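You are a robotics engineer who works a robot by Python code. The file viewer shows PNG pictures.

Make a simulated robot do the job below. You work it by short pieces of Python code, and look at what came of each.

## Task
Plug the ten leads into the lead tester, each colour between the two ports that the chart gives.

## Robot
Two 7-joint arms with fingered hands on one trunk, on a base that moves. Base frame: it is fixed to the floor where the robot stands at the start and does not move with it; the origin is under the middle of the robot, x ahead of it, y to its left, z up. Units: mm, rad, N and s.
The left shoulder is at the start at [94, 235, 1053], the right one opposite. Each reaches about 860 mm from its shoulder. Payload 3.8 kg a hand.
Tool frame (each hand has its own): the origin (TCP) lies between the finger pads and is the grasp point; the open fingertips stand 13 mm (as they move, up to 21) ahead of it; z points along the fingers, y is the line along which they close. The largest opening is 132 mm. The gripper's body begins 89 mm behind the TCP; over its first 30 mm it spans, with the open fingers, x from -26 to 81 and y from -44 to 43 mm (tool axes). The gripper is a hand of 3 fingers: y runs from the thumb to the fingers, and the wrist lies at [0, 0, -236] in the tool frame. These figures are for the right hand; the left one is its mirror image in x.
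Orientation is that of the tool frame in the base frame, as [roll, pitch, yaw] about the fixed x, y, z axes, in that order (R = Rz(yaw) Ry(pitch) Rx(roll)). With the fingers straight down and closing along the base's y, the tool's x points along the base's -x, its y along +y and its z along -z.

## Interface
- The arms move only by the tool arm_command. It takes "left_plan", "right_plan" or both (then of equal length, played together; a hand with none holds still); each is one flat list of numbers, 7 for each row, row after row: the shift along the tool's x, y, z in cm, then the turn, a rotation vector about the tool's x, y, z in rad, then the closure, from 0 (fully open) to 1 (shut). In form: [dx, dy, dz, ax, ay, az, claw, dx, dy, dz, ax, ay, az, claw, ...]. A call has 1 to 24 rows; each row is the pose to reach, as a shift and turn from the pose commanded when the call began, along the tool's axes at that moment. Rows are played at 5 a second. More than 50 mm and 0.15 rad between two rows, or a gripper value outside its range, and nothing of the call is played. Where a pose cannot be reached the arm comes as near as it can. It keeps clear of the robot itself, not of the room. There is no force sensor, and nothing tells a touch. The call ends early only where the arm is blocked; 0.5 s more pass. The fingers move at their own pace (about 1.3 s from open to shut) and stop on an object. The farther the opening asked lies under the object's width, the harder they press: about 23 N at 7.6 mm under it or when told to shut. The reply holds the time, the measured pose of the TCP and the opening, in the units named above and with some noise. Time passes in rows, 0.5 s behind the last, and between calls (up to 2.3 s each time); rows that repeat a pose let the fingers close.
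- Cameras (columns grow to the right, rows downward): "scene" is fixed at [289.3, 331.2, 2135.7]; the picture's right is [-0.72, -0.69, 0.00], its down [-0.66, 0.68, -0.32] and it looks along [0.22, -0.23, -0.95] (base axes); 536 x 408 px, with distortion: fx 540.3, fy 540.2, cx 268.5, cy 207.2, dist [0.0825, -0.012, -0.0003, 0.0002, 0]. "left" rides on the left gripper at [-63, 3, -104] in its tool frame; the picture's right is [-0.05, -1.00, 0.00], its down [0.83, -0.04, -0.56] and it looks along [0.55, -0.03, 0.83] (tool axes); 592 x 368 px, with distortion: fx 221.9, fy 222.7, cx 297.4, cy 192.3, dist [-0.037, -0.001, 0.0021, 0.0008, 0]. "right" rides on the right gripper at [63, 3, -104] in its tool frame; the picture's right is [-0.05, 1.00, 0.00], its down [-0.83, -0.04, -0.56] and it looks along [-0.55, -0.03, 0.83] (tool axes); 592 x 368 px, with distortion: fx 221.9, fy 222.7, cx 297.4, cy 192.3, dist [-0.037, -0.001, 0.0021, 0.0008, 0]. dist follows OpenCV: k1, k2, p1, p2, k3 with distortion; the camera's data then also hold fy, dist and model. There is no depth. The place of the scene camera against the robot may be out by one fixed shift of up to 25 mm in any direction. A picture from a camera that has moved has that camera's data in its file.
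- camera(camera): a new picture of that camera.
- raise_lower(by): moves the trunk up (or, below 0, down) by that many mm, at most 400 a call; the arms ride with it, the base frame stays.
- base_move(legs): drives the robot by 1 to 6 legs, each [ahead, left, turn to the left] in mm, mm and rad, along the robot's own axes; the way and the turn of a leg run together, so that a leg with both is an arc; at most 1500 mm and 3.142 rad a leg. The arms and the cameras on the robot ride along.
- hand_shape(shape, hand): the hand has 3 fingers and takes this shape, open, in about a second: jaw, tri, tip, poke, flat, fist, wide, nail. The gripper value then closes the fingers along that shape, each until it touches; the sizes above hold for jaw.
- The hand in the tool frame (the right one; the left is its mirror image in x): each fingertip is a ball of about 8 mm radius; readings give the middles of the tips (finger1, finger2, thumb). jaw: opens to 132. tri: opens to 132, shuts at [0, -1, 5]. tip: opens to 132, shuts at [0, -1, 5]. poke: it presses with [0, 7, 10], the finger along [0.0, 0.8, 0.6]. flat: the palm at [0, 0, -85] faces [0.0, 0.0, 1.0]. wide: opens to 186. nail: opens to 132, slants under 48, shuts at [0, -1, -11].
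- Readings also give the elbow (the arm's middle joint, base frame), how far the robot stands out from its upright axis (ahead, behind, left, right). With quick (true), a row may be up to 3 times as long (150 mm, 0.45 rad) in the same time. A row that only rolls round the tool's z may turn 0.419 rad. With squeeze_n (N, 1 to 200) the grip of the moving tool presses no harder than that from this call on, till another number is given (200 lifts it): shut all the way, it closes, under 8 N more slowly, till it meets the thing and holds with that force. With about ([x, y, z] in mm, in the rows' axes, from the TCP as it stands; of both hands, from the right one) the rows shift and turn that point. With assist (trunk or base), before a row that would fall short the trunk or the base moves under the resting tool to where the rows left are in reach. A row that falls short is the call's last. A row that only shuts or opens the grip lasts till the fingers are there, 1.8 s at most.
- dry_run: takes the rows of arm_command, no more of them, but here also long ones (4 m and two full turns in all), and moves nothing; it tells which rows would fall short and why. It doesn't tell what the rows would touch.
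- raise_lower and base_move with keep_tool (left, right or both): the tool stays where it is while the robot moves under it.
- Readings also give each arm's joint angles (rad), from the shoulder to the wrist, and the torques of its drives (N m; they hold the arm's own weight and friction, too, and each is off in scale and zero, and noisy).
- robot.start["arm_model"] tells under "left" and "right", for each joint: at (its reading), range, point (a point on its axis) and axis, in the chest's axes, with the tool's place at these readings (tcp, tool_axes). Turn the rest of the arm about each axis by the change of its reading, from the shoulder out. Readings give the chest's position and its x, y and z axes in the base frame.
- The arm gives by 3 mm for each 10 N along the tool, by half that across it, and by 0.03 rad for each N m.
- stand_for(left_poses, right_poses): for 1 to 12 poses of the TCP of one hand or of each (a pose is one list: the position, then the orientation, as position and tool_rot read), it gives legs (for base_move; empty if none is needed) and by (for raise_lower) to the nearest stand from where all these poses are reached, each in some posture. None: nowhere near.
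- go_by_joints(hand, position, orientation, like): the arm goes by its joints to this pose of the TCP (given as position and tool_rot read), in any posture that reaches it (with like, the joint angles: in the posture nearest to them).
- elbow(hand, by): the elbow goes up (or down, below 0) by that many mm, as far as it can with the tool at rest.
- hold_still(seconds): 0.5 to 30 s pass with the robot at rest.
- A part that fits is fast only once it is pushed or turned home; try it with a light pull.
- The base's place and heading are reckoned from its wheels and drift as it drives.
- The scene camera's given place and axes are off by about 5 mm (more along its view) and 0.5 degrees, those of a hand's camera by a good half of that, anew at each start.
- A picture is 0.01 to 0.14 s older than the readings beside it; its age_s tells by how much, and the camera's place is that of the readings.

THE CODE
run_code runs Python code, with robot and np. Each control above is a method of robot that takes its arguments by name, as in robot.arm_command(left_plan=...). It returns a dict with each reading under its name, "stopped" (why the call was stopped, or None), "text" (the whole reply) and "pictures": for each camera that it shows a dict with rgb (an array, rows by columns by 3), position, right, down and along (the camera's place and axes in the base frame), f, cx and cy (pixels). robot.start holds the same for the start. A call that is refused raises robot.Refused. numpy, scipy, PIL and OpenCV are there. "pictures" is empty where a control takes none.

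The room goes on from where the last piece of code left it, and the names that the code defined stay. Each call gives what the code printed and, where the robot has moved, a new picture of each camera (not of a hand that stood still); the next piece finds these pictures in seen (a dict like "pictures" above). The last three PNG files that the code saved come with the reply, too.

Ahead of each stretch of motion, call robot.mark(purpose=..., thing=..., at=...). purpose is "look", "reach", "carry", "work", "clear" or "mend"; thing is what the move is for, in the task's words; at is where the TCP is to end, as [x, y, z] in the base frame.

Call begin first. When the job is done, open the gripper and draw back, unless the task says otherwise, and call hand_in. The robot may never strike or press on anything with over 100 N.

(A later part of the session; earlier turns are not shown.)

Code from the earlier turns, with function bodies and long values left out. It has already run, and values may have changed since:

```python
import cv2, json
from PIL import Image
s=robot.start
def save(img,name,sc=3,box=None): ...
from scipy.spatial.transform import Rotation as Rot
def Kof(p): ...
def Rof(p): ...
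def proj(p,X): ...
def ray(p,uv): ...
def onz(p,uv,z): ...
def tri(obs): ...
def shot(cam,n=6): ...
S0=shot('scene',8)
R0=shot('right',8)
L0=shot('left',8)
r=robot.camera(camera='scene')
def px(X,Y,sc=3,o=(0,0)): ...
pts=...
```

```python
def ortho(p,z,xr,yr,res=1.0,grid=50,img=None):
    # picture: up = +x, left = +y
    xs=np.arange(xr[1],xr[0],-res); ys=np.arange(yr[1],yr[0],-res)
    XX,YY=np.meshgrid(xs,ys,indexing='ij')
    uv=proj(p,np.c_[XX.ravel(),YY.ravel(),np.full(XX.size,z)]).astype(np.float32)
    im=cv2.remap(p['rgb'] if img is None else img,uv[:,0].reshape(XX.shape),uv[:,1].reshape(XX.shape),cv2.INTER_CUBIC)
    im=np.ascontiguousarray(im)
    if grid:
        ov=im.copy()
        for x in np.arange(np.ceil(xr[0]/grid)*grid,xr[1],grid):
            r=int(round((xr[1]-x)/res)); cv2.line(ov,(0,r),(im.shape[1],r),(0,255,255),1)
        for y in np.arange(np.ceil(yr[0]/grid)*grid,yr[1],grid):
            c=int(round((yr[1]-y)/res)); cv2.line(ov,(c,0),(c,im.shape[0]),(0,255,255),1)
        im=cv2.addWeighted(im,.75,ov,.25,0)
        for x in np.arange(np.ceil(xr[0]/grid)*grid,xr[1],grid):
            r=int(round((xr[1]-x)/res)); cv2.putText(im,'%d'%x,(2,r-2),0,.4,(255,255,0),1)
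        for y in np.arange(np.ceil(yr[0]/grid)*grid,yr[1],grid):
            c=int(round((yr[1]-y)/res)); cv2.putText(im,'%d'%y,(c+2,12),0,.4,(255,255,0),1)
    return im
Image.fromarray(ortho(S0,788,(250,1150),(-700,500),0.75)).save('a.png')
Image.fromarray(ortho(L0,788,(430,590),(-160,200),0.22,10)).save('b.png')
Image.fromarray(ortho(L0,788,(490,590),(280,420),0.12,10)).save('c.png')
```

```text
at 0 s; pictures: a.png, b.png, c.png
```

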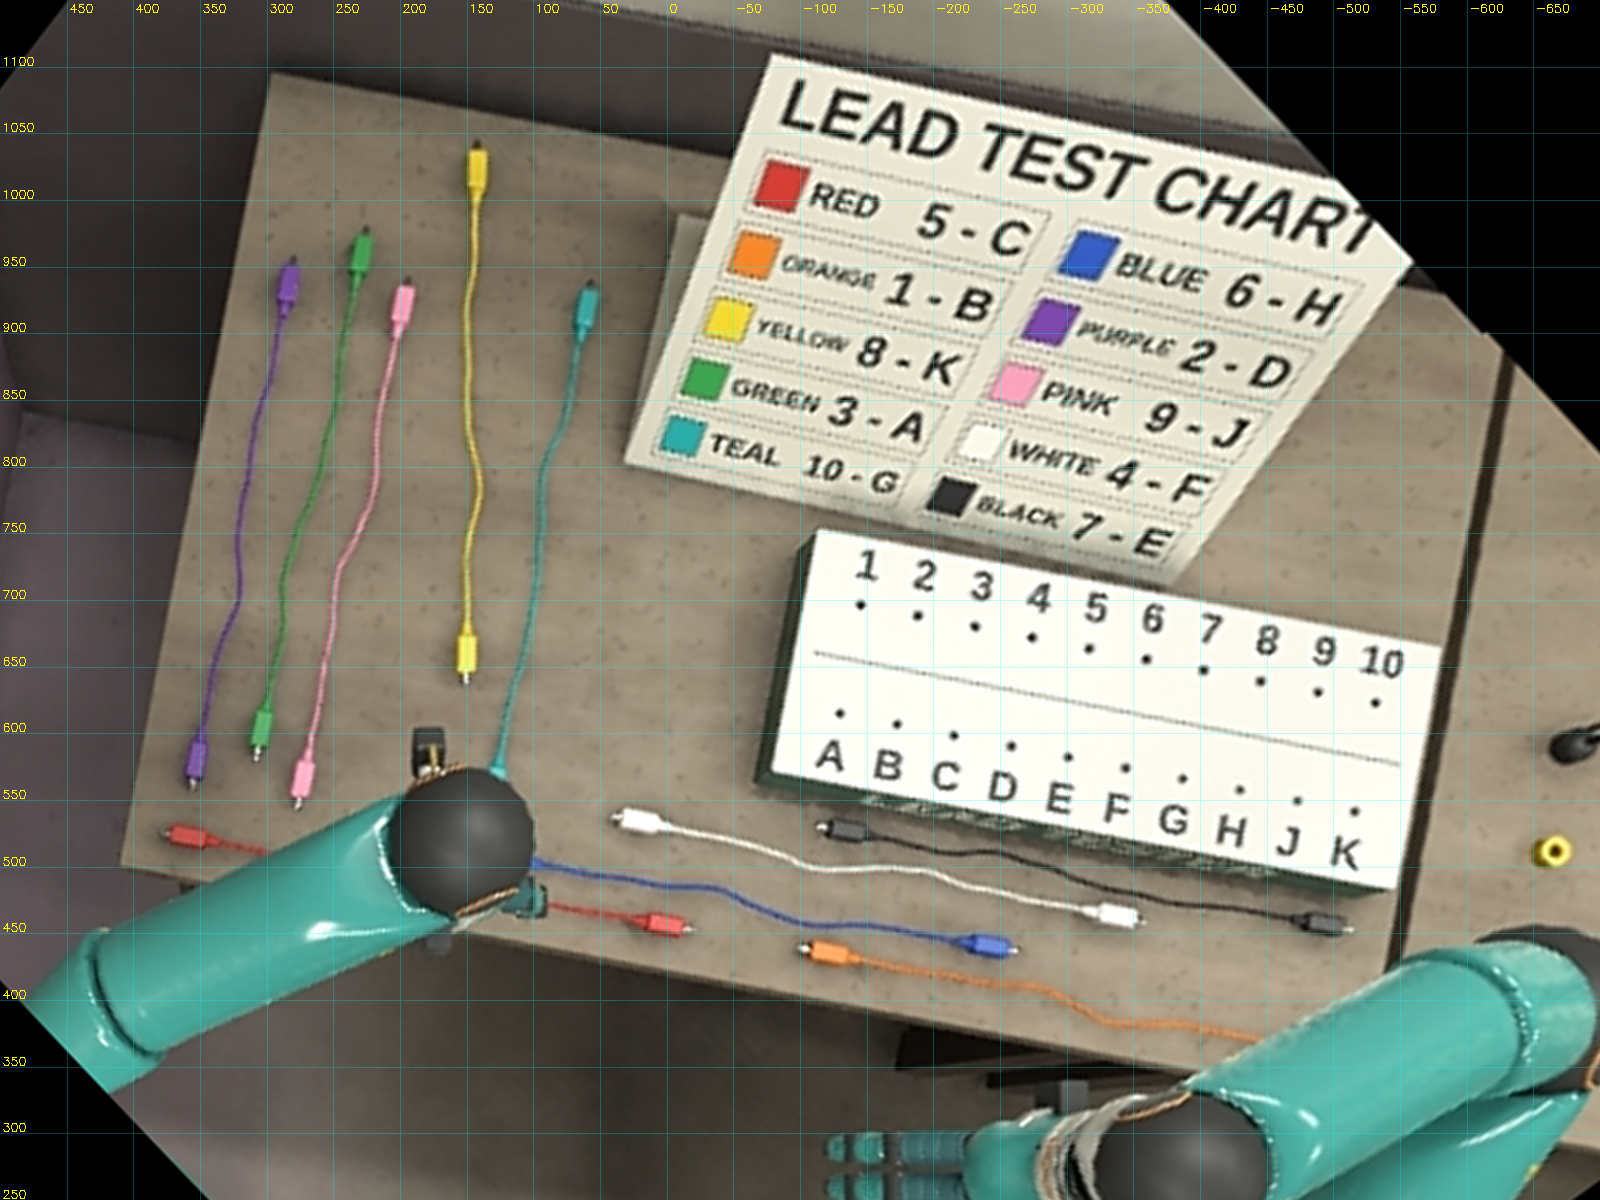

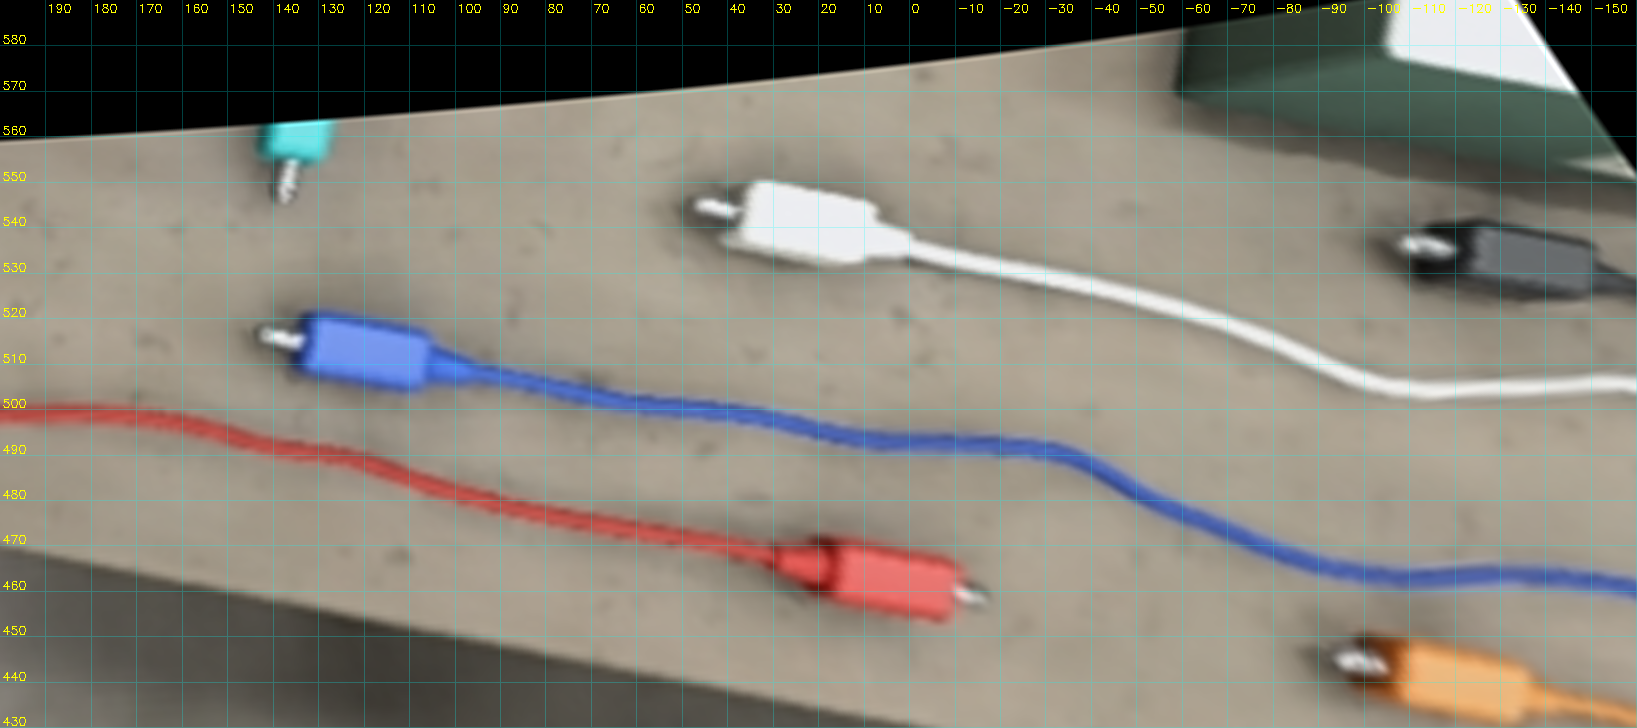

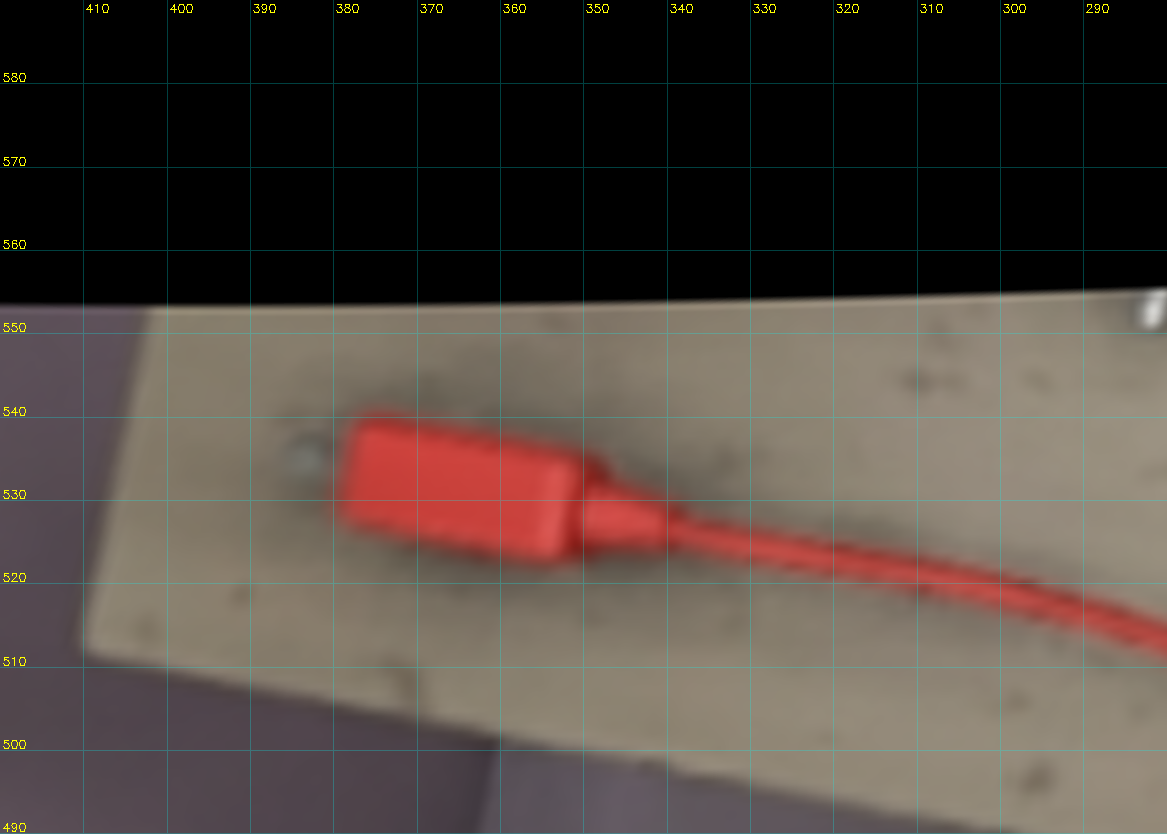

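```python
import time
AM=robot.start['arm_model']
def rv(v): return Rot.from_rotvec(v).as_matrix()
def rpy(r): return Rot.from_euler('xyz',r).as_matrix()
def torpy(R): return Rot.from_matrix(R).as_euler('xyz')
def lg(R): return Rot.from_matrix(R).as_rotvec()
def unit(v): v=np.array(v,float); return v/np.linalg.norm(v)
def rodr(a,t):
    K=np.array([[0,-a[2],a[1]],[a[2],0,-a[0]],[-a[1],a[0],0]]); return np.eye(3)+np.sin(t)*K+(1-np.cos(t))*K@K
def fk(h,q,cp,cR):
    m=AM[h]; R=np.eye(3); t=np.zeros(3); P=[];A=[]
    for i in range(7):
        a=unit(m['axis'][i]); p=np.array(m['point'][i])
        P.append(R@p+t);A.append(R@a)
        Ri=rodr(a,q[i]-m['at'][i]); t=R@(p-Ri@p)+t; R=R@Ri
    tcp=R@np.array(m['tcp'])+t; TR=R@np.array(m['tool_axes']).T
    return cR@tcp+cp,cR@TR,np.array(P)@cR.T+cp,np.array(A)@cR.T
cp0=np.array(robot.start['chest position']); cR0=np.array(robot.start['chest axes']).T
for h in('left','right'):
    t,R,P,A=fk(h,robot.start[h+'_joint angles'],cp0,cR0); print(t,torpy(R)); print(P); print(np.linalg.norm(np.diff(P,axis=0),axis=1))
r=robot.dry_run(right_plan=[-10,-10,10,0,0,-1.5,0.7]); print(r)
print([m for m in dir(robot) if not m.startswith('_')])
```

```text
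[ 450.83  215.07 1001.97] [-3.14 -0.   -3.14]
[[  63.38  173.6  1038.98]
 [  92.79  234.6  1052.38]
 [ 157.87  305.3  1063.23]
 [ 327.4   451.79 1103.33]
 [ 383.76  385.54 1152.03]
 [ 450.86  215.12 1238.32]
 [ 450.83  215.16 1183.31]]
[ 69.03  96.7  227.61  99.68 202.46  55.01]
[ 285.66 -103.84 1070.16] [3.14 0.   3.14]
[[  63.38 -174.2  1038.98]
 [  92.52 -233.3  1059.51]
 [ 173.49 -277.81 1088.38]
 [ 366.94 -360.16 1175.41]
 [ 356.58 -277.34 1230.06]
 [ 285.69 -103.94 1306.51]
 [ 285.66 -103.96 1251.5 ]]
[ 69.02  96.8  227.55  99.77 202.33  55.01]
{'stopped': None, 'text': 'every row is in reach\nright fingertips at the last pose, as now bent (base frame): [[312.0, -210.0, 965.0], [313.0, -186.0, 966.0], [461.0, -209.0, 967.0]]', 'every row is in reach': '', 'right fingertips at the last pose, as now bent (base frame)': [[312.0, -210.0, 965.0], [313.0, -186.0, 966.0], [461.0, -209.0, 967.0]], 'pictures': {}}
['Refused', 'start']
at 0 s; pictures: scene
```

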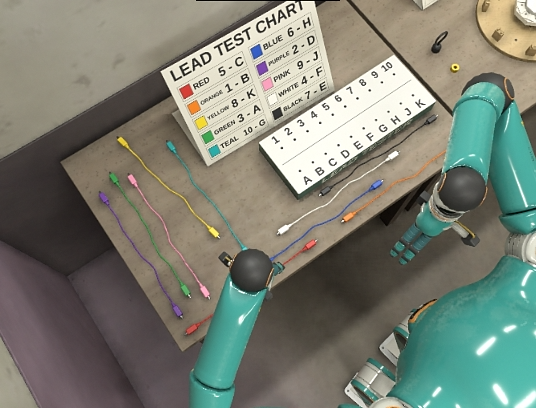

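```python
def dot(img,uv,r=3):
    g=img.astype(float).mean(2); u,v=uv
    for it in range(3):
        iu,iv=int(round(u)),int(round(v))
        P=g[iv-r:iv+r+1,iu-r:iu+r+1]; bg=np.percentile(P,75)
        w=np.clip(bg-P-6,0,None); yy,xx=np.mgrid[iv-r:iv+r+1,iu-r:iu+r+1]
        w=w*((xx-u)**2+(yy-v)**2<=(r+.3)**2)
        u,v=(w*xx).sum()/w.sum(),(w*yy).sum()/w.sum()
    return np.array([u,v])
back=[(293,756),(383,696),(472,638),(561,580),(649,523),(736,465),(822,408),(908,353),(993,296),(1078,240)]
front=[(419,915),(510,855),(600,795),(689,736),(778,677),(866,617),(952,559),(1039,501),(1126,443),(1211,386)]
names=[str(i) for i in range(1,11)]+list('ABCDEFGHJK')
Suv={n:dot(S0['rgb'],px(*p,7,(240,40))) for n,p in zip(names,back+front)}
PW={n:onz(S0,Suv[n],831)[0] for n in names}
G=np.array([[i%10,i//10] for i in range(20)],float)
M=np.linalg.lstsq(np.c_[G,np.ones(20)],np.array([PW[n][:2] for n in names]),rcond=None)[0]
print(M,np.linalg.norm(M[0]),np.linalg.norm(M[1]),np.degrees(np.arctan2(M[0,0],-M[0,1])),np.degrees(np.arctan2(M[1,1],-M[1,0])))
print(np.abs(np.c_[G,np.ones(20)]@M-np.array([PW[n][:2] for n in names])).max())
for n in names: print(n,PW[n])
def ik(h,pos,R,q0,cp,cR,it=60,qpref=None):
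    q=np.array(q0,float); rg=np.array(AM[h]['range'])
    for k in range(it):
        t,TR,P,A=fk(h,q,cp,cR); e=np.r_[(pos-t)/300,lg(R@TR.T)]
        J=np.r_[np.cross(A,t-P).T/300,A.T]
        if np.abs(e).max()<2e-4: break
        free=np.ones(7,bool)
        for _ in range(3):
            Jf=J*free; dq=Jf.T@np.linalg.solve(Jf@Jf.T+1e-4*np.eye(6),e)
            hit=((q<=rg[:,0]+1e-6)&(dq<0))|((q>=rg[:,1]-1e-6)&(dq>0))
            if not hit.any(): break
            free&=~hit
        m=np.abs(dq).max()
        if m>0.3: dq*=0.3/m
        q=np.clip(q+dq,rg[:,0],rg[:,1])
    return q,np.abs(e).max(),P
def frame(z,x):
    z=unit(z); x=np.array(x,float); x=unit(x-z*(x@z)); return np.c_[x,np.cross(z,x),z]
UP=np.array([0,0,1.])
def pickR(h,a,th):  # a: pin direction (horizontal)
    a=unit(a); z=np.sin(th)*a-np.cos(th)*UP
    return frame(z,-a if h=='right' else a)
def insR(h,w,th):  # w: horizontal pointing direction of the hand
    z=np.cos(th)*unit(w)-np.sin(th)*UP
    return frame(z,UP if h=='right' else -UP)
def sols(h,pos,R,cp,cR,n=40):
    rg=np.array(AM[h]['range']); rs=np.random.RandomState(0); out=[]
    for i in range(n):
        q,e,P=ik(h,np.array(pos,float),R,rs.uniform(rg[:,0],rg[:,1]),cp,cR)
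        if e<1e-3: out.append((q,P[3]))
    return out
def chest(x,y,hd,dz=0):
    Rz=rv([0,0,hd]); return Rz@(cp0-[3,-2.7,0])+[x,y,dz],Rz@cR0
U=unit([M[0,0],M[0,1],0]); V=np.cross(UP,U)
print(U,V)
cp,cR=chest(60,-200,-0.185)
for h,pos,R in [('right',[458,-484,788],pickR('right',U,.2)),('left',[530,-129,788],pickR('left',-U,.2)),('right',PW['7']+[0,0,21],insR('right',-U,.2)),('left',PW['E']+[0,0,21],insR('left',V,.2))]:
    print(h,pos)
    for q,e in sorted(sols(h,pos,R,cp,cR),key=lambda s:(np.sign(s[0][5]),s[1][2]))[::2]: print('  ',q,e)
```

```text
[[  -7.93  -41.51]
 [ -78.93   15.16]
 [ 683.71 -129.97]] 42.26411456343118 80.37262232950448 -10.81205780130134 10.87164938930742
0.23462234274995808
1 [ 683.76 -129.97  831.  ]
2 [ 675.83 -171.48  831.  ]
3 [ 667.91 -213.11  831.  ]
4 [ 659.89 -254.63  831.  ]
5 [ 651.93 -296.    831.  ]
6 [ 643.95 -337.58  831.  ]
7 [ 636.17 -378.95  831.  ]
8 [ 628.14 -420.34  831.  ]
9 [ 620.27 -461.98  831.  ]
10 [ 612.47 -503.75  831.  ]
A [ 604.82 -115.04  831.  ]
B [ 596.86 -156.38  831.  ]
C [ 588.88 -197.62  831.  ]
D [ 580.93 -239.32  831.  ]
E [ 573.07 -280.72  831.  ]
F [ 565.17 -322.28  831.  ]
G [ 557.24 -363.66  831.  ]
H [ 549.23 -405.37  831.  ]
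J [ 541.33 -447.15  831.  ]
K [ 533.49 -488.67  831.  ]
[-0.19 -0.98  0.  ] [ 0.98 -0.19  0.  ]
right [458, -484, 788]
   [ 1.42  1.02 -0.79  2.08  1.31 -2.    1.26] [ 306.17 -681.82  955.38]
   [ 1.44  1.03 -0.81  2.08  1.32 -1.98  1.26] [ 306.56 -683.36  960.44]
   [ 1.42  1.02 -0.79  2.08 -1.84  2.   -1.89] [ 306.1  -681.81  955.18]
   [ 1.44  1.03 -0.81  2.08 -1.82  1.98 -1.88] [ 306.53 -683.49  960.71]
   [ 1.75  1.18 -1.23  2.09 -1.68  1.69 -1.82] [ 313.09 -693.44 1043.03]
   [ 2.75  0.87 -2.57  2.07 -1.2   0.79 -1.94] [ 334.3  -566.09 1255.19]
left [530, -129, 788]
   [ 1.55  0.89 -0.91  2.    1.32 -1.99  1.35] [486.9  116.16 960.52]
   [ 1.59  0.92 -0.97  2.    1.35 -1.94  1.36] [489.73 118.98 974.57]
   [ 1.54  0.88 -0.9   2.   -1.83  2.   -1.8 ] [486.21 115.31 957.24]
   [ 1.55  0.89 -0.91  2.   -1.82  1.99 -1.79] [486.86 116.   960.18]
   [ 1.81  1.01 -1.25  2.01 -1.67  1.72 -1.74] [ 497.36  122.66 1034.71]
   [ 2.76  0.7  -2.53  1.99 -1.05  0.76 -1.95] [ 447.27  -11.27 1258.69]
right [ 636.17 -378.95  852.  ]
   [ 1.2   0.28  0.36  1.24  1.44 -1.75  0.36] [ 318.62 -521.06  815.18]
   [ 1.23  0.22  0.46  1.25  1.35 -1.82  0.35] [ 324.32 -504.    815.87]
   [ 1.16  0.49  0.05  1.24  1.74 -1.52  0.35] [ 304.02 -576.72  826.68]
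   [ 1.39  0.99 -0.89  1.26  2.66 -1.04 -0.  ] [ 304.68 -676.28  939.  ]
   [ 1.86  1.08 -1.79  1.26 -2.83 -1.   -0.5 ] [ 338.31 -669.88 1042.8 ]
   [ 1.25  0.18  0.54  1.25 -1.88  1.87 -2.81] [ 329.45 -489.81  817.93]
   [ 1.16  0.47  0.08  1.24 -1.43  1.54 -2.78] [ 304.95 -572.06  824.82]
   [ 1.24  0.83 -0.51  1.25 -0.85  1.17 -2.96] [ 297.38 -652.85  888.48]
   [ 1.27  0.88 -0.61  1.25 -0.75  1.13 -3.  ] [ 298.61 -661.18  901.97]
   [ 1.81  1.09 -1.69  1.26  0.23  0.99  2.69] [ 333.87 -673.85 1032.84]
   [ 2.12  0.98 -2.29  1.26  0.74  1.13  2.4 ] [ 364.74 -635.44 1090.39]
left [ 573.07 -280.72  852.  ]
   [ 0.61 -0.09 -0.61  2.17 -0.88 -1.15  2.15] [202.64 -43.3  721.48]
   [ 0.49 -0.26 -0.53  2.16 -0.9  -0.98  1.99] [152.15 -81.27 732.23]
   [ 0.4  -0.4  -0.49  2.16 -0.89 -0.84  1.85] [ 118.84 -111.68  749.4 ]
   [ 1.37  0.55 -1.26  2.2  -0.44 -1.87  3.  ] [453.92  38.76 858.88]
   [ 1.67  0.6  -1.54  2.2  -0.21 -1.97 -2.95] [495.98  18.18 939.53]
   [ 0.58 -0.12 -0.59  2.17  2.26  1.12 -1.03] [191.18 -51.32 722.64]
   [ 0.41 -0.39 -0.49  2.16  2.25  0.85 -1.28] [ 120.93 -109.71  748.06]
   [ 0.92  0.27 -0.85  2.19  2.4   1.53 -0.63] [328.64  21.29 749.42]
   [ 2.28  0.44 -2.1   2.19 -2.79  1.92  0.94] [ 496.07  -83.56 1106.72]
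at 0 s; pictures: none, as the robot has not moved
```

```python
def ortho2(p,z,xr,yr,res,grid):
    im=ortho(p,z,xr,yr,res,grid)
    xs=np.arange(xr[1],xr[0],-res); ys=np.arange(yr[1],yr[0],-res); XX,YY=np.meshgrid(xs,ys,indexing='ij')
    Xc=(np.c_[XX.ravel(),YY.ravel(),np.full(XX.size,z)]-p['position'])@Rof(p)
    bad=(Xc[:,2]<=0)|(np.hypot(Xc[:,0],Xc[:,1])>2.2*Xc[:,2]); im[bad.reshape(XX.shape)]=0
    return im
def bright(p,g=0.6): return dict(p,rgb=(255*(p['rgb']/255.)**g).astype(np.uint8))
Image.fromarray(ortho2(bright(L0),0,(-1500,800),(-1200,1400),2.2,200)).save('a.png')
Image.fromarray(ortho2(bright(S0),0,(-600,1600),(-1200,1400),2.2,200)).save('b.png')
Image.fromarray(ortho2(bright(R0),0,(-100,1500),(-1400,1400),2.2,200)).save('c.png')
print(onz(L0,[px(150,762),px(640,838),px(628,1100)],780))
```

```text
[[  98.95  769.5   780.  ]
 [  35.19  396.47  780.  ]
 [-531.92  508.71  780.  ]]
at 0 s; pictures: a.png, b.png, c.png
```

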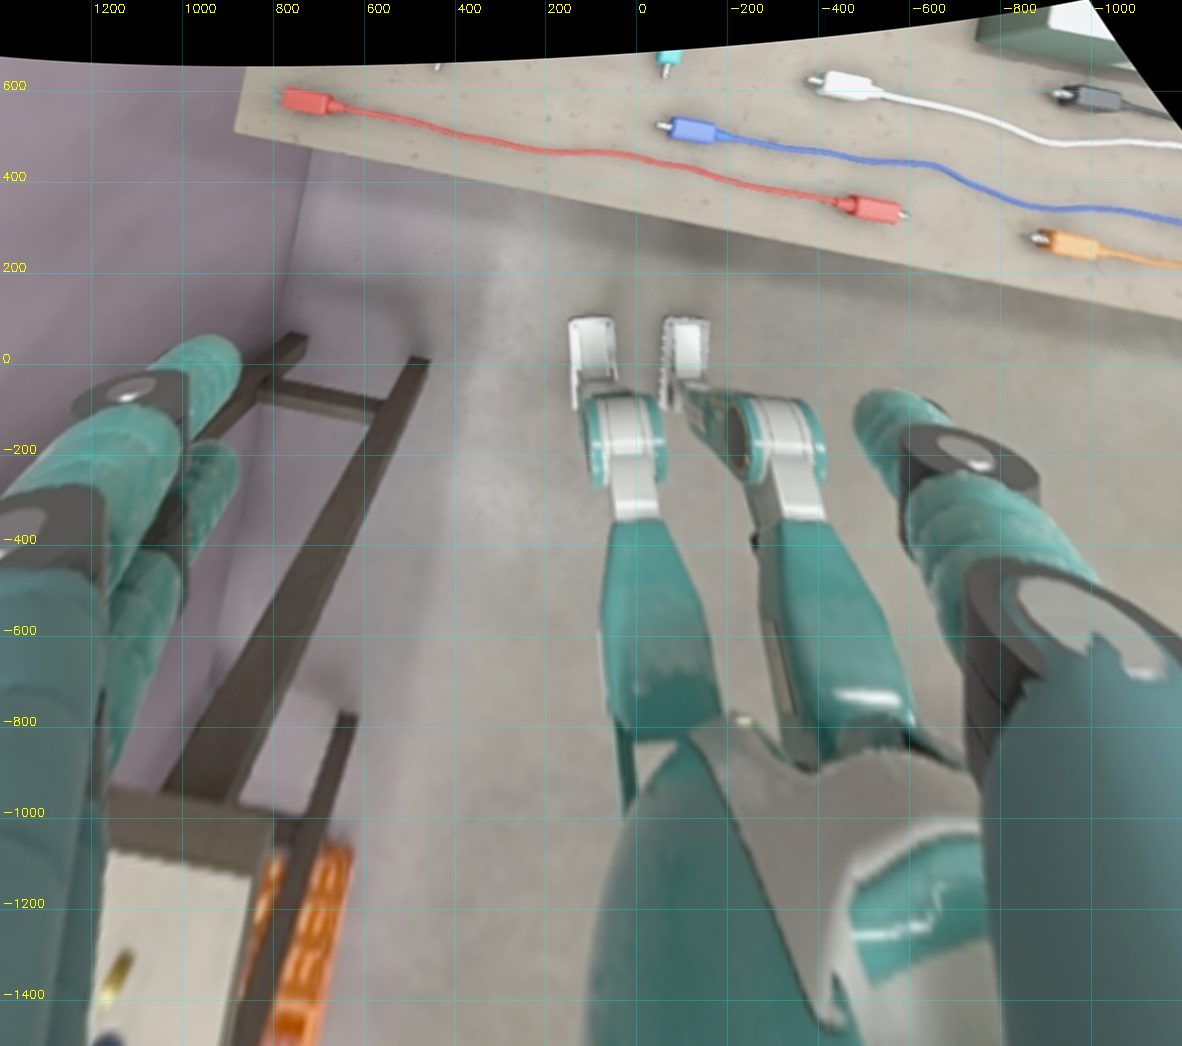

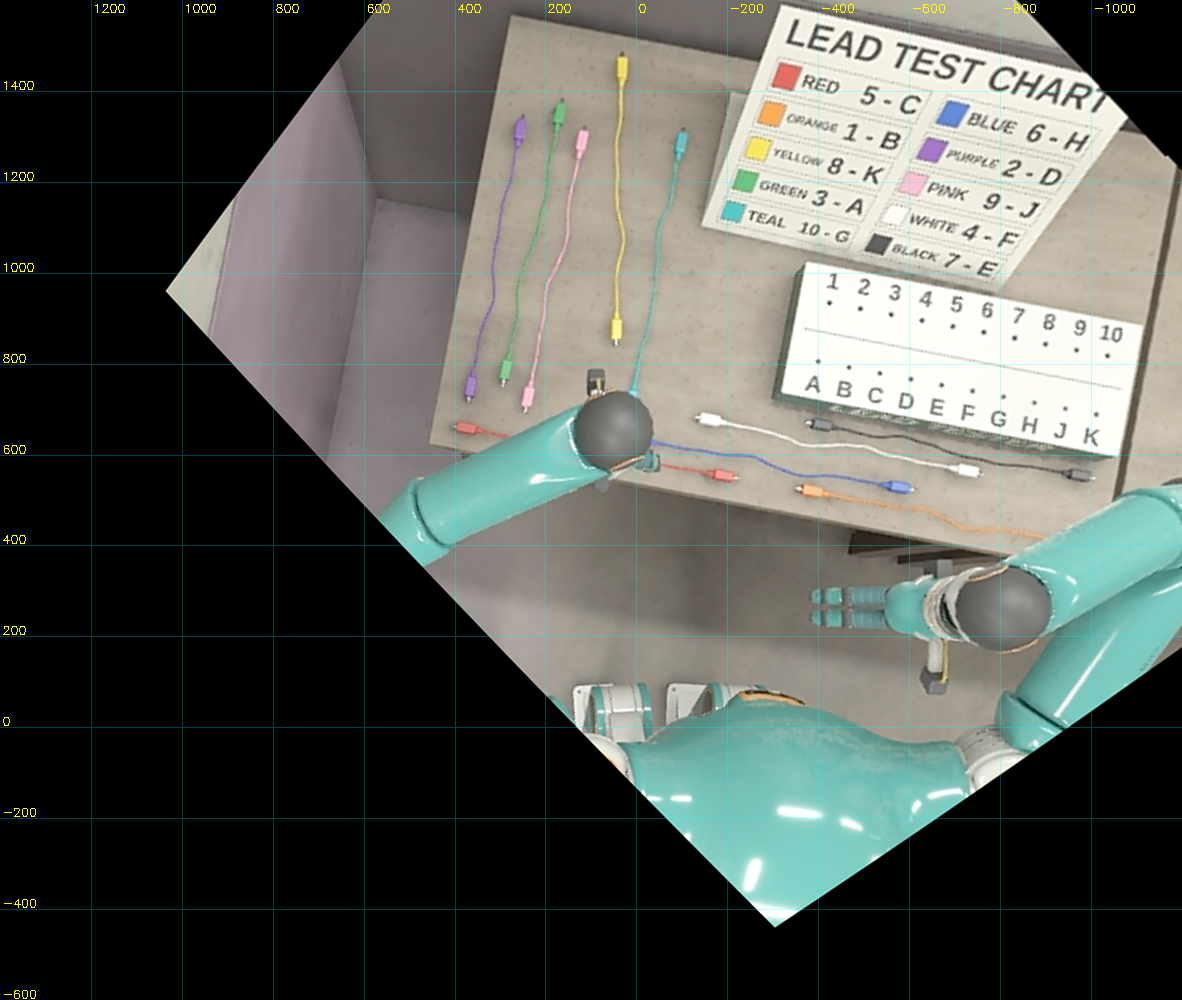

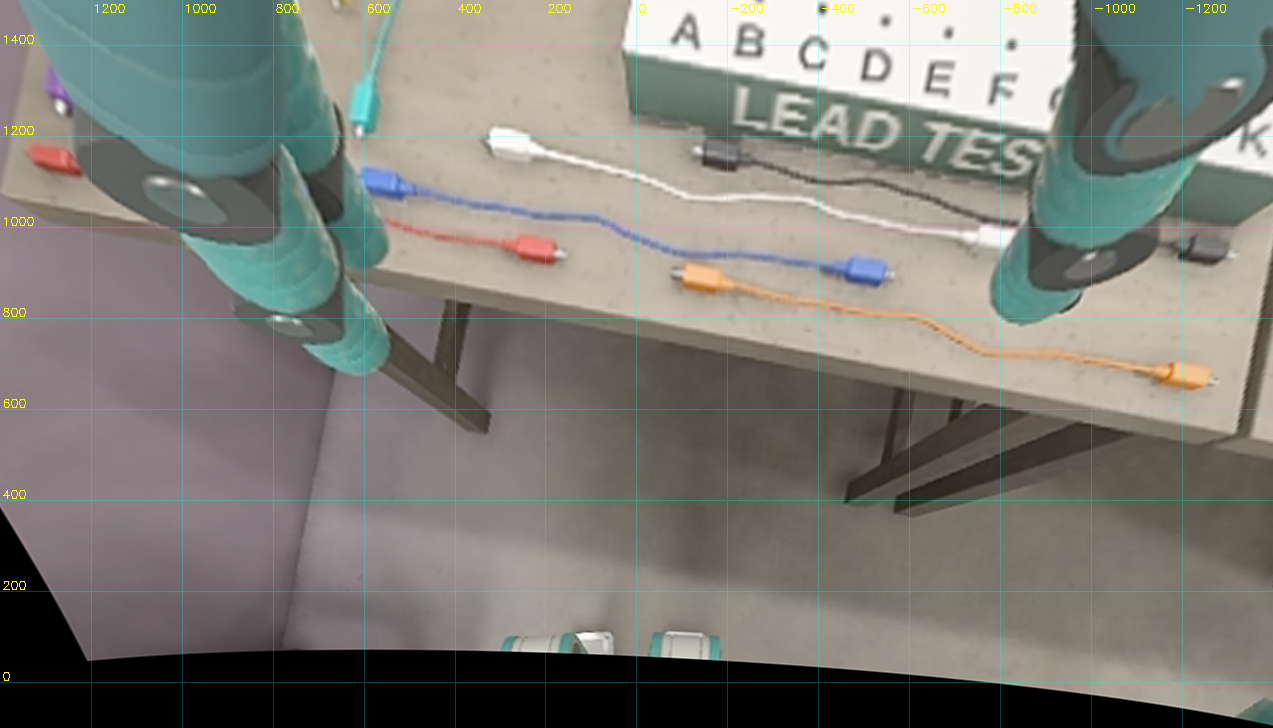

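```python
ang=np.radians(-10.84); V=np.array([np.cos(ang),np.sin(ang),0]); U=np.cross(V,UP)
A0=PW['A'].copy(); A0[2]=0
def W(u,v,z=0): return A0+u*U+v*V+z*UP
def uv_(p): p=np.r_[p[:2],0]-A0; return np.array([p@U,p@V])
def stand(u,v,hd): p=W(u,v); return chest(p[0],p[1],ang+np.radians(hd))
def dirv(deg): return np.cos(np.radians(deg))*V-np.sin(np.radians(deg))*U   # 0 = to the back, +90 = to the left
def interp(p0,R0,p1,R1,n):
    w=lg(R1@R0.T); return [(p0+(p1-p0)*t,rv(w*t)@R0) for t in np.linspace(0,1,n+1)[1:]]
def sweep(h,pos,R,cp,cR,q0):
    # walk along the self-motion both ways from a solution
    rg=np.array(AM[h]['range']); q,e,P=ik(h,pos,R,q0,cp,cR)
    if e>1e-3: return []
    out=[(q,P[3])]
    for sg in(1,-1):
        qq=q.copy(); last=None
        for k in range(30):
            t,TR,P,A=fk(h,qq,cp,cR); J=np.r_[np.cross(A,t-P).T/300,A.T]; n=np.linalg.svd(J)[2][-1]
            n=n*np.sign(n@last) if last is not None else n*sg*np.sign(n[2]); last=n
            qn=qq+0.25*n
            if (qn<rg[:,0]).any() or (qn>rg[:,1]).any(): break
            qq,e,P=ik(h,pos,R,qn,cp,cR,8); out.append((qq,P[3]))
    return sorted(out,key=lambda s:s[0][2])
def show(h,pos,R,st,n=14):
    cp,cR=stand(*st); S=sols(h,pos,R,cp,cR,n); done=set()
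    for q,e in S:
        key=(np.sign(q[5]),np.sign(q[4]),np.sign(q[6]))
        if key in done: continue
        sw=sweep(h,pos,R,cp,cR,q)
        for qq,_ in sw: done.add((np.sign(qq[5]),np.sign(qq[4]),np.sign(qq[6])))
        for qq,e in [sw[i] for i in np.unique(np.linspace(0,len(sw)-1,5).astype(int))]: print('    ',qq,'elb',uv_(e).round(),round(e[2]))
        print()
th=np.radians(12)
for st in [(0,-540,-20),(100,-520,0)]:
    print('=== stand',st)
    print('left back'); show('left',W(252,80,852),insR('left',dirv(-80),th),st)
    print('right front'); show('right',W(168,0,852),insR('right',dirv(10),th),st)
```

```text
=== stand (0, -540, -20)
left back
     [ 1.56  0.92 -1.2   1.51 -0.57  0.11 -2.84] elb [-248.  -68.] 960
     [ 1.41  0.85 -0.94  1.51 -1.29  0.25 -2.27] elb [-248.  -83.] 918
     [ 1.16  0.52 -0.36  1.49 -1.77  0.69 -2.23] elb [-203. -138.] 824
     [ 1.13  0.04  0.21  1.49 -2.16  1.17 -2.47] elb [ -94. -210.] 786
     [ 1.35 -0.34  0.83  1.51 -2.56  1.51 -2.82] elb [  15. -251.] 834

     [ 2.34  0.69 -2.53  1.5   1.85  0.81  1.82] elb [-126.  -68.] 1136
     [ 2.08  0.9  -2.03  1.51  1.57  0.47  1.74] elb [-197.  -52.] 1080
     [ 1.81  0.96 -1.59  1.52  1.18  0.21  1.89] elb [-234.  -55.] 1019
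     [ 1.68  0.95 -1.39  1.52  0.64  0.11  2.33] elb [-243.  -60.] 991
     [ 1.61  0.94 -1.28  1.51 -0.09  0.09  3.  ] elb [-247.  -65.] 972

     [ 1.59  0.93 -1.24  1.51  2.83 -0.1   0.07] elb [-247.  -66.] 967
     [ 1.49  0.89 -1.07  1.51  2.1  -0.17  0.71] elb [-249.  -75.] 940
     [ 1.18  0.56 -0.42  1.5   1.41 -0.64  0.92] elb [-211. -131.] 833
     [ 1.12  0.09  0.15  1.49  1.03 -1.12  0.7 ] elb [-106. -203.] 785
     [ 1.4  -0.38  0.93  1.51  0.53 -1.54  0.27] elb [  28. -254.] 845

     [ 2.17 -0.39  2.18  1.51 -0.17 -1.67 -0.4 ] elb [  94. -229.] 1011
     [ 2.26 -0.33  2.35  1.5  -0.28 -1.64 -0.5 ] elb [  92. -218.] 1037
     [ 2.33 -0.25  2.51  1.5  -0.39 -1.61 -0.61] elb [  85. -205.] 1062

right front
     [ 1.36  0.84 -1.16  2.16 -0.22 -1.06  2.96] elb [ 477. -358.] 900
     [ 1.13  0.71 -0.88  2.15 -0.17 -1.    2.65] elb [ 450. -391.] 835
     [ 0.87  0.4  -0.55  2.14 -0.07 -0.95  2.13] elb [ 367. -436.] 757
     [ 0.71  0.02 -0.3   2.13  0.05 -0.94  1.57] elb [ 249. -466.] 725
     [ 0.63 -0.4  -0.06  2.12  0.15 -0.99  1.02] elb [ 123. -471.] 750

     [ 2.5   0.5  -2.5   2.14 -0.17 -1.36 -1.99] elb [ 324. -243.] 1176
     [ 2.41  0.61 -2.38  2.14 -0.2  -1.33 -2.15] elb [ 364. -248.] 1156
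     [ 2.19  0.79 -2.11  2.15 -0.25 -1.26 -2.45] elb [ 426. -268.] 1102
     [ 1.93  0.89 -1.81  2.16 -0.26 -1.19 -2.73] elb [ 464. -294.] 1040
     [ 1.66  0.91 -1.5   2.16 -0.26 -1.13 -3.  ] elb [ 482. -323.] 976

=== stand (100, -520, 0)
left back
     [ 1.62  0.66 -1.17  1.36 -0.65  0.38 -2.88] elb [-215. -136.] 940
     [ 1.44  0.55 -0.84  1.35 -1.17  0.55 -2.57] elb [-200. -157.] 887
     [ 1.28  0.31 -0.43  1.34 -1.61  0.86 -2.49] elb [-152. -191.] 830
     [ 1.22 -0.01  0.01  1.34 -1.98  1.21 -2.58] elb [ -72. -227.] 805
     [ 1.35 -0.39  0.63  1.34 -2.46  1.56 -2.85] elb [  34. -253.] 840

     [ 1.7   0.69 -1.32  1.36  2.85 -0.33  0.01] elb [-215. -128.] 965
     [ 1.56  0.63 -1.06  1.35  2.3  -0.42  0.4 ] elb [-212. -142.] 923
     [ 1.32  0.39 -0.56  1.34  1.66 -0.76  0.65] elb [-171. -180.] 845
     [ 1.22 -0.02  0.02  1.34  1.15 -1.21  0.56] elb [ -69. -227.] 805
     [ 1.36 -0.4   0.64  1.35  0.67 -1.56  0.29] elb [  36. -253.] 841

     [ 2.37 -0.37  2.56  1.34 -0.51 -1.64 -0.61] elb [  96. -204.] 1059

right front
     [ 1.21  0.86 -1.15  2.39 -0.39 -1.55  2.98] elb [ 506. -218.] 873
     [ 0.96  0.72 -0.88  2.39 -0.44 -1.43  2.71] elb [ 489. -271.] 808
     [ 0.67  0.37 -0.56  2.37 -0.46 -1.21  2.26] elb [ 415. -363.] 733
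     [ 0.53  0.09 -0.41  2.36 -0.42 -1.06  1.93] elb [ 341. -419.] 714
     [ 0.39 -0.32 -0.24  2.35 -0.27 -0.9   1.4 ] elb [ 222. -477.] 736

     [ 2.51  0.43 -2.53  2.37  0.18 -1.75 -1.85] elb [ 281. -132.] 1175
     [ 2.33  0.66 -2.34  2.38  0.03 -1.78 -2.17] elb [ 360. -117.] 1134
     [ 2.1   0.82 -2.09  2.39 -0.11 -1.77 -2.47] elb [ 424. -120.] 1078
     [ 1.84  0.92 -1.81  2.4  -0.22 -1.73 -2.74] elb [ 469. -139.] 1017
     [ 1.55  0.94 -1.51  2.4  -0.31 -1.66 -3.  ] elb [ 497. -168.] 953

     [ 1.65  0.94 -1.61  2.4   2.86  1.68  0.23] elb [ 490. -157.] 974
     [ 1.23  0.87 -1.16  2.39  2.76  1.55 -0.15] elb [ 506. -216.] 875
     [ 0.86  0.62 -0.77  2.38  2.69  1.36 -0.56] elb [ 473. -298.] 781
     [ 0.6   0.25 -0.49  2.37  2.69  1.14 -1.03] elb [ 383. -390.] 721
     [ 0.39 -0.31 -0.25  2.35  2.86  0.9  -1.73] elb [ 225. -476.] 735
at 0 s; pictures: none, as the robot has not moved
```

```python
LOG=[]; ST={}
def upd(r):
    for k,v in r.items():
        if k not in('pictures','text'): ST[k]=v
    return r
upd(robot.start)
def meas(h): return np.array(ST[h+'_position'],float),rpy(ST[h+'_tool_rot'])
def chestnow(): return np.array(ST['chest position'],float),np.array(ST['chest axes'],float).T
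def fkm(h): return fk(h,ST[h+'_joint angles'],*chestnow())
def rep(r=None):
    if r is not None: print('stopped:',r['stopped'],'t',r.get('time'))
    for h in('left','right'):
        p,R=meas(h); e=np.array(ST[h+'_elbow'])
        print(h,'uvz',np.r_[uv_(p),p[2]].round(1),'w',ST[h+'_width'],'q',np.array(ST[h+'_joint angles']),'elb',np.r_[uv_(e),e[2]].round())
    b=ST['robot x, y, heading']; print('base uv',uv_(b).round(),'hd',round(np.degrees(b[2]-ang),1),'chest',ST['chest position'],'out',ST['stands out'])
LOG.append(dict(tag='start',st=dict(ST),scene=S0,right=R0,left=L0))
def snap(tag,cams=('scene','left','right'),n=5):
    d=dict(tag=tag,st=dict(ST))
    for c in cams: d[c]=shot(c,n)
    LOG.append(d); return d
robot.mark(purpose='reach',thing='teal lead',at=[568,134,790])
r=upd(robot.raise_lower(by=100)); print(r['text'])
rep(r); d=snap('raised')
```

```text
time: 1.9
left_position: [453.4, 214.4, 1100.2]
left_tool_rot: [3.139, 0.001, 3.141]
left_width: 132.1
left_shape: jaw
left_fingertips: [[-11.5, 74.2, 5.1], [11.4, 74.3, 4.9], [0.3, -74.6, 4.3]]
left_joint angles: [1.648, 1.127, -0.763, 1.787, -1.375, 2.007, -0.482]
left_joint torques: [14.15, 4.89, 6.8, -0.5, 0.13, 0.09, -0.02]
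left_elbow: [303.8, 437.6, 1205.6]
right_position: [287.7, -103.3, 1169.3]
right_tool_rot: [-3.141, -0.002, 3.139]
right_width: 131.8
right_shape: jaw
right_fingertips: [[12.1, 74.2, 4.9], [-11.8, 74.3, 4.7], [0.1, -74.9, 3.9]]
right_joint angles: [1.948, 0.929, -0.691, 2.115, 2.197, -1.988, 0.264]
right_joint torques: [9.08, 2.59, 4.61, -1.34, 0.1, -0.02, 0.06]
right_elbow: [331.6, -365.6, 1266.9]
trunk travel left (down, up): [-450.0, 32.0]
robot x, y, heading: [3.0, -2.7, 0.002]
stands out: [540.0, 280.0, 513.0, 438.0]
chest position: [8.9, 0.5, 1154.9]
chest axes: [[0.9655, 0.0, -0.2604], [0.0, 1.0, -0.0001], [0.2604, 0.0001, 0.9655]]
stopped: None t 1.9
left uvz [-295.1 -210.7 1100.2] w 132.1 q [ 1.65  1.13 -0.76  1.79 -1.38  2.01 -0.48] elb [-486. -400. 1206.]
right uvz [  48.1 -313.7 1169.3] w 131.8 q [ 1.95  0.93 -0.69  2.12  2.2  -1.99  0.26] elb [ 297. -221. 1267.]
base uv [   3. -612.] hd 11.0 chest [8.9, 0.5, 1154.9] out [540.0, 280.0, 513.0, 438.0]
at 2 s; pictures: scene, right, left
```

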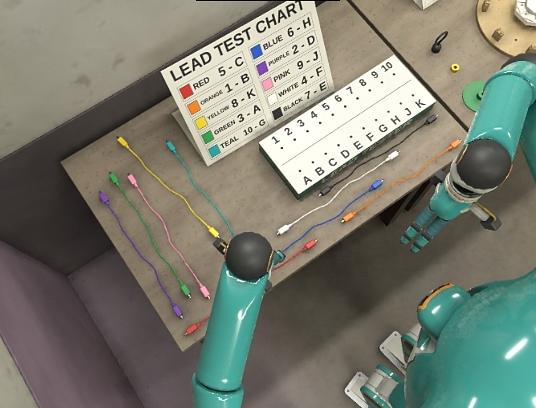

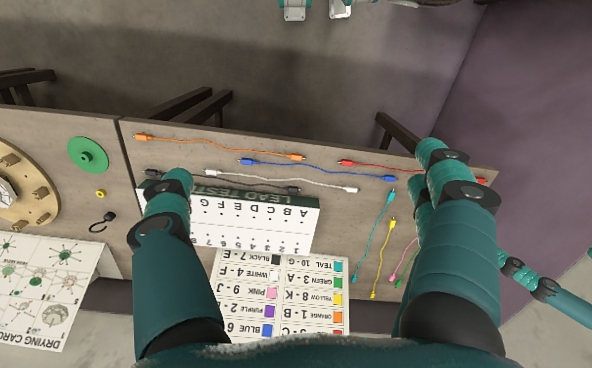

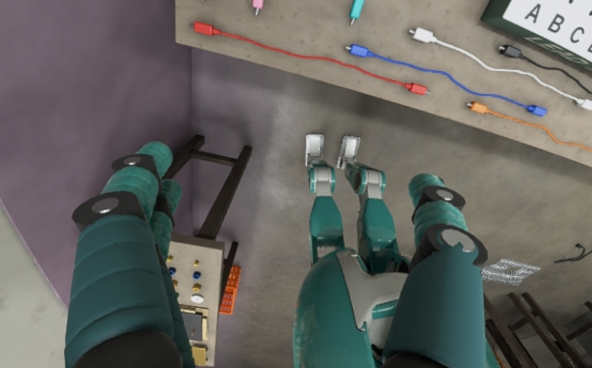

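```python
CMD={}; CL={'left':0.,'right':0.}
def resync(hs=('left','right')):
    for h in hs:
        p,R=meas(h); t,TR,_,_=fkm(h)
        CMD[h]=((p+t)/2,R)
def basego(u,v,hd,keep=None):
    b=ST['robot x, y, heading']; p=W(u,v); t=ang+np.radians(hd)-b[2]
    d=rv([0,0,-(b[2]+t/2)])@np.r_[p[:2]-b[:2],0]/np.sinc(t/2/np.pi)
    kw={'keep_tool':keep} if keep else {}
    r=upd(robot.base_move(legs=[[float(d[0]),float(d[1]),float(t)]],**kw)); resync(); return r
def stand(u,v,hd):
    b=ST['robot x, y, heading']; cp,cR=chestnow(); Rz=rv([0,0,ang+np.radians(hd)-b[2]])
    return Rz@(cp-[b[0],b[1],0])+W(u,v),Rz@cR
robot.mark(purpose='reach',thing='teal lead',at=[568,134,790])
r=basego(-60,-480,0); rep(r)
d=snap('stand1')
st=(-60,-480,0)
print('right near'); show('right',W(-238,-83,790),pickR('right',dirv(180),th),st)
print('left wait'); show('left',W(-370,70,960),pickR('left',dirv(15),th),st)
print('left pick'); show('left',W(-210,50,790),pickR('left',dirv(15),th),st)
```

```text
stopped: None t 3.8
left uvz [-277.1  -34.4 1102.5] w 132.1 q [ 1.65  1.13 -0.76  1.79 -1.37  2.01 -0.48] elb [-502. -185. 1210.]
right uvz [  41.8 -199.6 1170.7] w 131.8 q [ 1.95  0.93 -0.69  2.12  2.2  -1.99  0.27] elb [ 304. -155. 1271.]
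base uv [ -63. -481.] hd 0.2 chest [148.5, 33.6, 1155.8] out [538.0, 280.0, 513.0, 438.0]
right near
     [ 2.18 -0.28 -2.52  0.79 -0.05  1.04 -0.77] elb [ -44. -195.] 1183
     [ 2.04 -0.15 -2.13  0.8  -0.62  1.11 -0.55] elb [ -11. -168.] 1163
     [ 1.77 -0.08 -1.57  0.81 -1.33  1.35 -0.38] elb [  23. -154.] 1106
     [ 1.49 -0.16 -0.98  0.8  -2.01  1.66 -0.41] elb [  24. -177.] 1038
     [ 1.3  -0.37 -0.4   0.79 -2.72  1.86 -0.62] elb [  -7. -222.] 1001

     [ 2.12 -0.21 -2.34  0.8   2.82 -1.06  2.48] elb [ -29. -181.] 1176
     [ 1.95 -0.11 -1.94  0.8   2.27 -1.18  2.67] elb [   3. -159.] 1146
     [ 1.67 -0.09 -1.36  0.81  1.57 -1.46  2.78] elb [  28. -158.] 1081
     [ 1.47 -0.18 -0.92  0.8   1.06 -1.68  2.72] elb [  22. -181.] 1033
     [ 1.29 -0.39 -0.34  0.79  0.35 -1.87  2.49] elb [ -11. -227.] 1000

     [ 2.2  -0.3  -2.57  0.79  0.01  1.04 -0.8 ] elb [ -48. -198.] 1183
     [ 2.06 -0.16 -2.17  0.8  -0.55  1.1  -0.58] elb [ -15. -170.] 1166
     [ 1.79 -0.08 -1.62  0.81 -1.27  1.33 -0.39] elb [  21. -153.] 1112
     [ 1.51 -0.15 -1.03  0.8  -1.95  1.63 -0.4 ] elb [  26. -173.] 1043
     [ 1.32 -0.35 -0.45  0.79 -2.65  1.85 -0.6 ] elb [  -3. -218.] 1003

left wait
     [-1.01  2.56  1.12  1.49 -1.28  1.09  2.46] elb [-485. -233.] 1280
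     [-1.13  2.54  1.3   1.49 -1.37  1.16  2.48] elb [-496. -233.] 1262

     [ 1.5  -0.2   1.1   1.68  2.15  1.97  0.99] elb [-170. -157.] 1042
     [ 1.72 -0.27  1.42  1.68  1.94  1.76  0.88] elb [-137. -156.] 1095
     [ 1.95 -0.26  1.75  1.68  1.77  1.55  0.82] elb [-120. -156.] 1154
     [ 2.18 -0.19  2.08  1.68  1.59  1.31  0.79] elb [-121. -159.] 1219
     [2.43 0.04 2.51 1.67 1.26 0.95 0.85] elb [-159. -167.] 1311

     [-1.    2.57  1.11  1.49  1.87 -1.08 -0.68] elb [-485. -233.] 1281
     [-1.12  2.54  1.29  1.49  1.78 -1.16 -0.66] elb [-495. -233.] 1263

     [ 1.53 -0.21  1.14  1.68 -1.02 -1.94 -2.17] elb [-165. -157.] 1048
     [ 1.75 -0.27  1.46  1.68 -1.22 -1.74 -2.27] elb [-134. -156.] 1102
     [ 1.98 -0.26  1.79  1.68 -1.4  -1.52 -2.33] elb [-119. -156.] 1162
     [ 2.2  -0.18  2.12  1.68 -1.58 -1.28 -2.35] elb [-122. -159.] 1227
     [ 2.45  0.06  2.55  1.67 -1.91 -0.92 -2.28] elb [-164. -168.] 1317

left pick
     [ 1.35  0.83 -1.24  1.64 -2.04  1.37  2.96] elb [-444. -157.] 1076
     [ 1.24  0.79 -1.08  1.64 -2.13  1.47  2.91] elb [-442. -167.] 1045
     [ 1.06  0.65 -0.77  1.63 -2.33  1.66  2.76] elb [-423. -190.] 986
     [ 0.93  0.47 -0.5   1.62 -2.58  1.82  2.56] elb [-386. -214.] 937
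     [ 0.85  0.26 -0.26  1.62 -2.86  1.92  2.33] elb [-334. -236.] 903

     [ 0.84 -0.22  0.24  1.62  2.77  1.89  1.79] elb [-200. -269.] 895
     [ 0.88 -0.32  0.37  1.62  2.63  1.85  1.68] elb [-171. -272.] 906

     [ 2.18  0.54 -2.54  1.62  1.89 -0.44 -0.08] elb [-301. -122.] 1272
     [ 1.73  0.85 -1.79  1.64  1.35 -1.02 -0.04] elb [-419. -131.] 1171
     [ 1.17  0.74 -0.96  1.63  0.94 -1.55 -0.29] elb [-438. -175.] 1023
     [ 0.86  0.28 -0.29  1.62  0.32 -1.91 -0.78] elb [-341. -233.] 906
     [ 0.9  -0.35  0.42  1.62 -0.55 -1.83 -1.5 ] elb [-162. -273.] 910
at 4 s; pictures: scene, right, left
```

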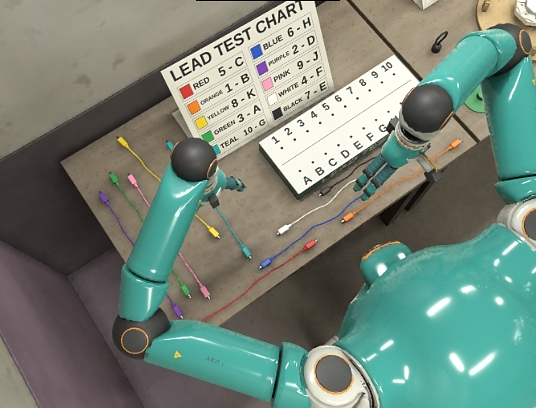

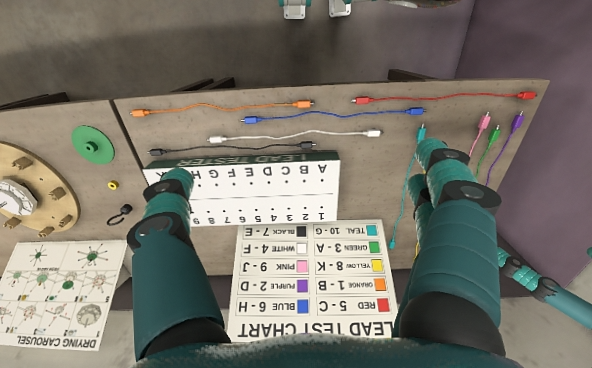

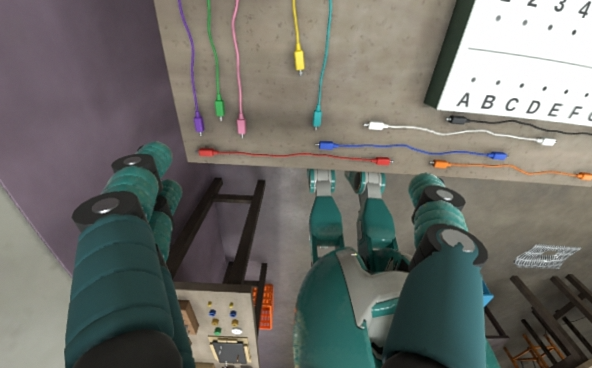

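```python
p=W(-380,80,970); R=pickR('left',dirv(10),th)
cp,cR=chestnow()
q,e,P=ik('left',p,R,[1.7,0.9,-1.4,1.6,1.4,-1.4,0],cp,cR); print(q,e,uv_(P[3]),P[3][2])
q0=np.array(ST['left_joint angles'])
for t in np.linspace(0,1,9):
    tt,TR,P,_=fk('left',q0+(q-q0)*t,cp,cR); print(np.r_[uv_(tt),tt[2]].round())
robot.mark(purpose='reach',thing='teal lead, far plug',at=p.tolist())
try:
    r=upd(robot.go_by_joints(hand='left',position=p.tolist(),orientation=torpy(R).tolist(),like=q.tolist())); print(r['text']); resync(['left']); rep(r)
except robot.Refused as ex: print('refused',ex)
```

```text
[ 1.68  1.31 -1.34  1.62  1.57 -1.37 -0.7 ] 2.5754261362938754e-06 [-534.7  -218.57] 1215.6111253380334
[-276.  -33. 1103.]
[-170.  -59. 1118.]
[ -92.  -60. 1186.]
[ -63.   -7. 1268.]
[ -92.   92. 1309.]
[-165.  191. 1276.]
[-256.  236. 1174.]
[-333.  194. 1052.]
[-380.   80.  970.]
time: 8.8
left_position: [755.6, 242.4, 969.2]
left_tool_rot: [3.141, -0.211, -0.011]
left_width: 132.1
left_shape: jaw
left_fingertips: [[-11.5, 74.2, 5.1], [11.4, 74.3, 4.9], [0.3, -74.6, 4.3]]
left_joint angles: [1.625, 1.295, -1.264, 1.613, 1.536, -1.4, -0.698]
left_joint torques: [14.49, 5.1, 7.35, -1.32, -0.14, -0.03, -0.09]
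left_elbow: [489.6, 454.4, 1206.2]
right_position: [402.1, -118.6, 1170.7]
right_tool_rot: [3.141, 0.003, 2.952]
right_width: 131.8
right_shape: jaw
right_fingertips: [[12.1, 74.2, 4.9], [-11.8, 74.3, 4.7], [0.1, -74.9, 3.9]]
right_joint angles: [1.941, 0.929, -0.691, 2.117, 2.192, -1.986, 0.262]
right_joint torques: [8.75, 2.43, 4.24, -1.51, 0.04, 0.08, 0.03]
right_elbow: [396.1, -386.0, 1271.2]
trunk travel left (down, up): [-450.0, 31.0]
robot x, y, heading: [144.1, 37.2, -0.185]
stands out: [601.0, 280.0, 546.0, 439.0]
chest position: [147.2, 34.1, 1156.2]
chest axes: [[0.9503, -0.1797, -0.2541], [0.1858, 0.9826, 0.0], [0.2497, -0.0472, 0.9672]]
stopped: None t 8.8
left uvz [-379.4   80.9  969.2] w 132.1 q [ 1.62  1.29 -1.26  1.61  1.54 -1.4  -0.7 ] elb [-538. -220. 1206.]
right uvz [  41.6 -198.4 1170.7] w 131.8 q [ 1.94  0.93 -0.69  2.12  2.19 -1.99  0.26] elb [ 305. -154. 1271.]
base uv [ -63. -481.] hd 0.2 chest [147.2, 34.1, 1156.2] out [601.0, 280.0, 546.0, 439.0]
at 9 s; pictures: scene, left
```

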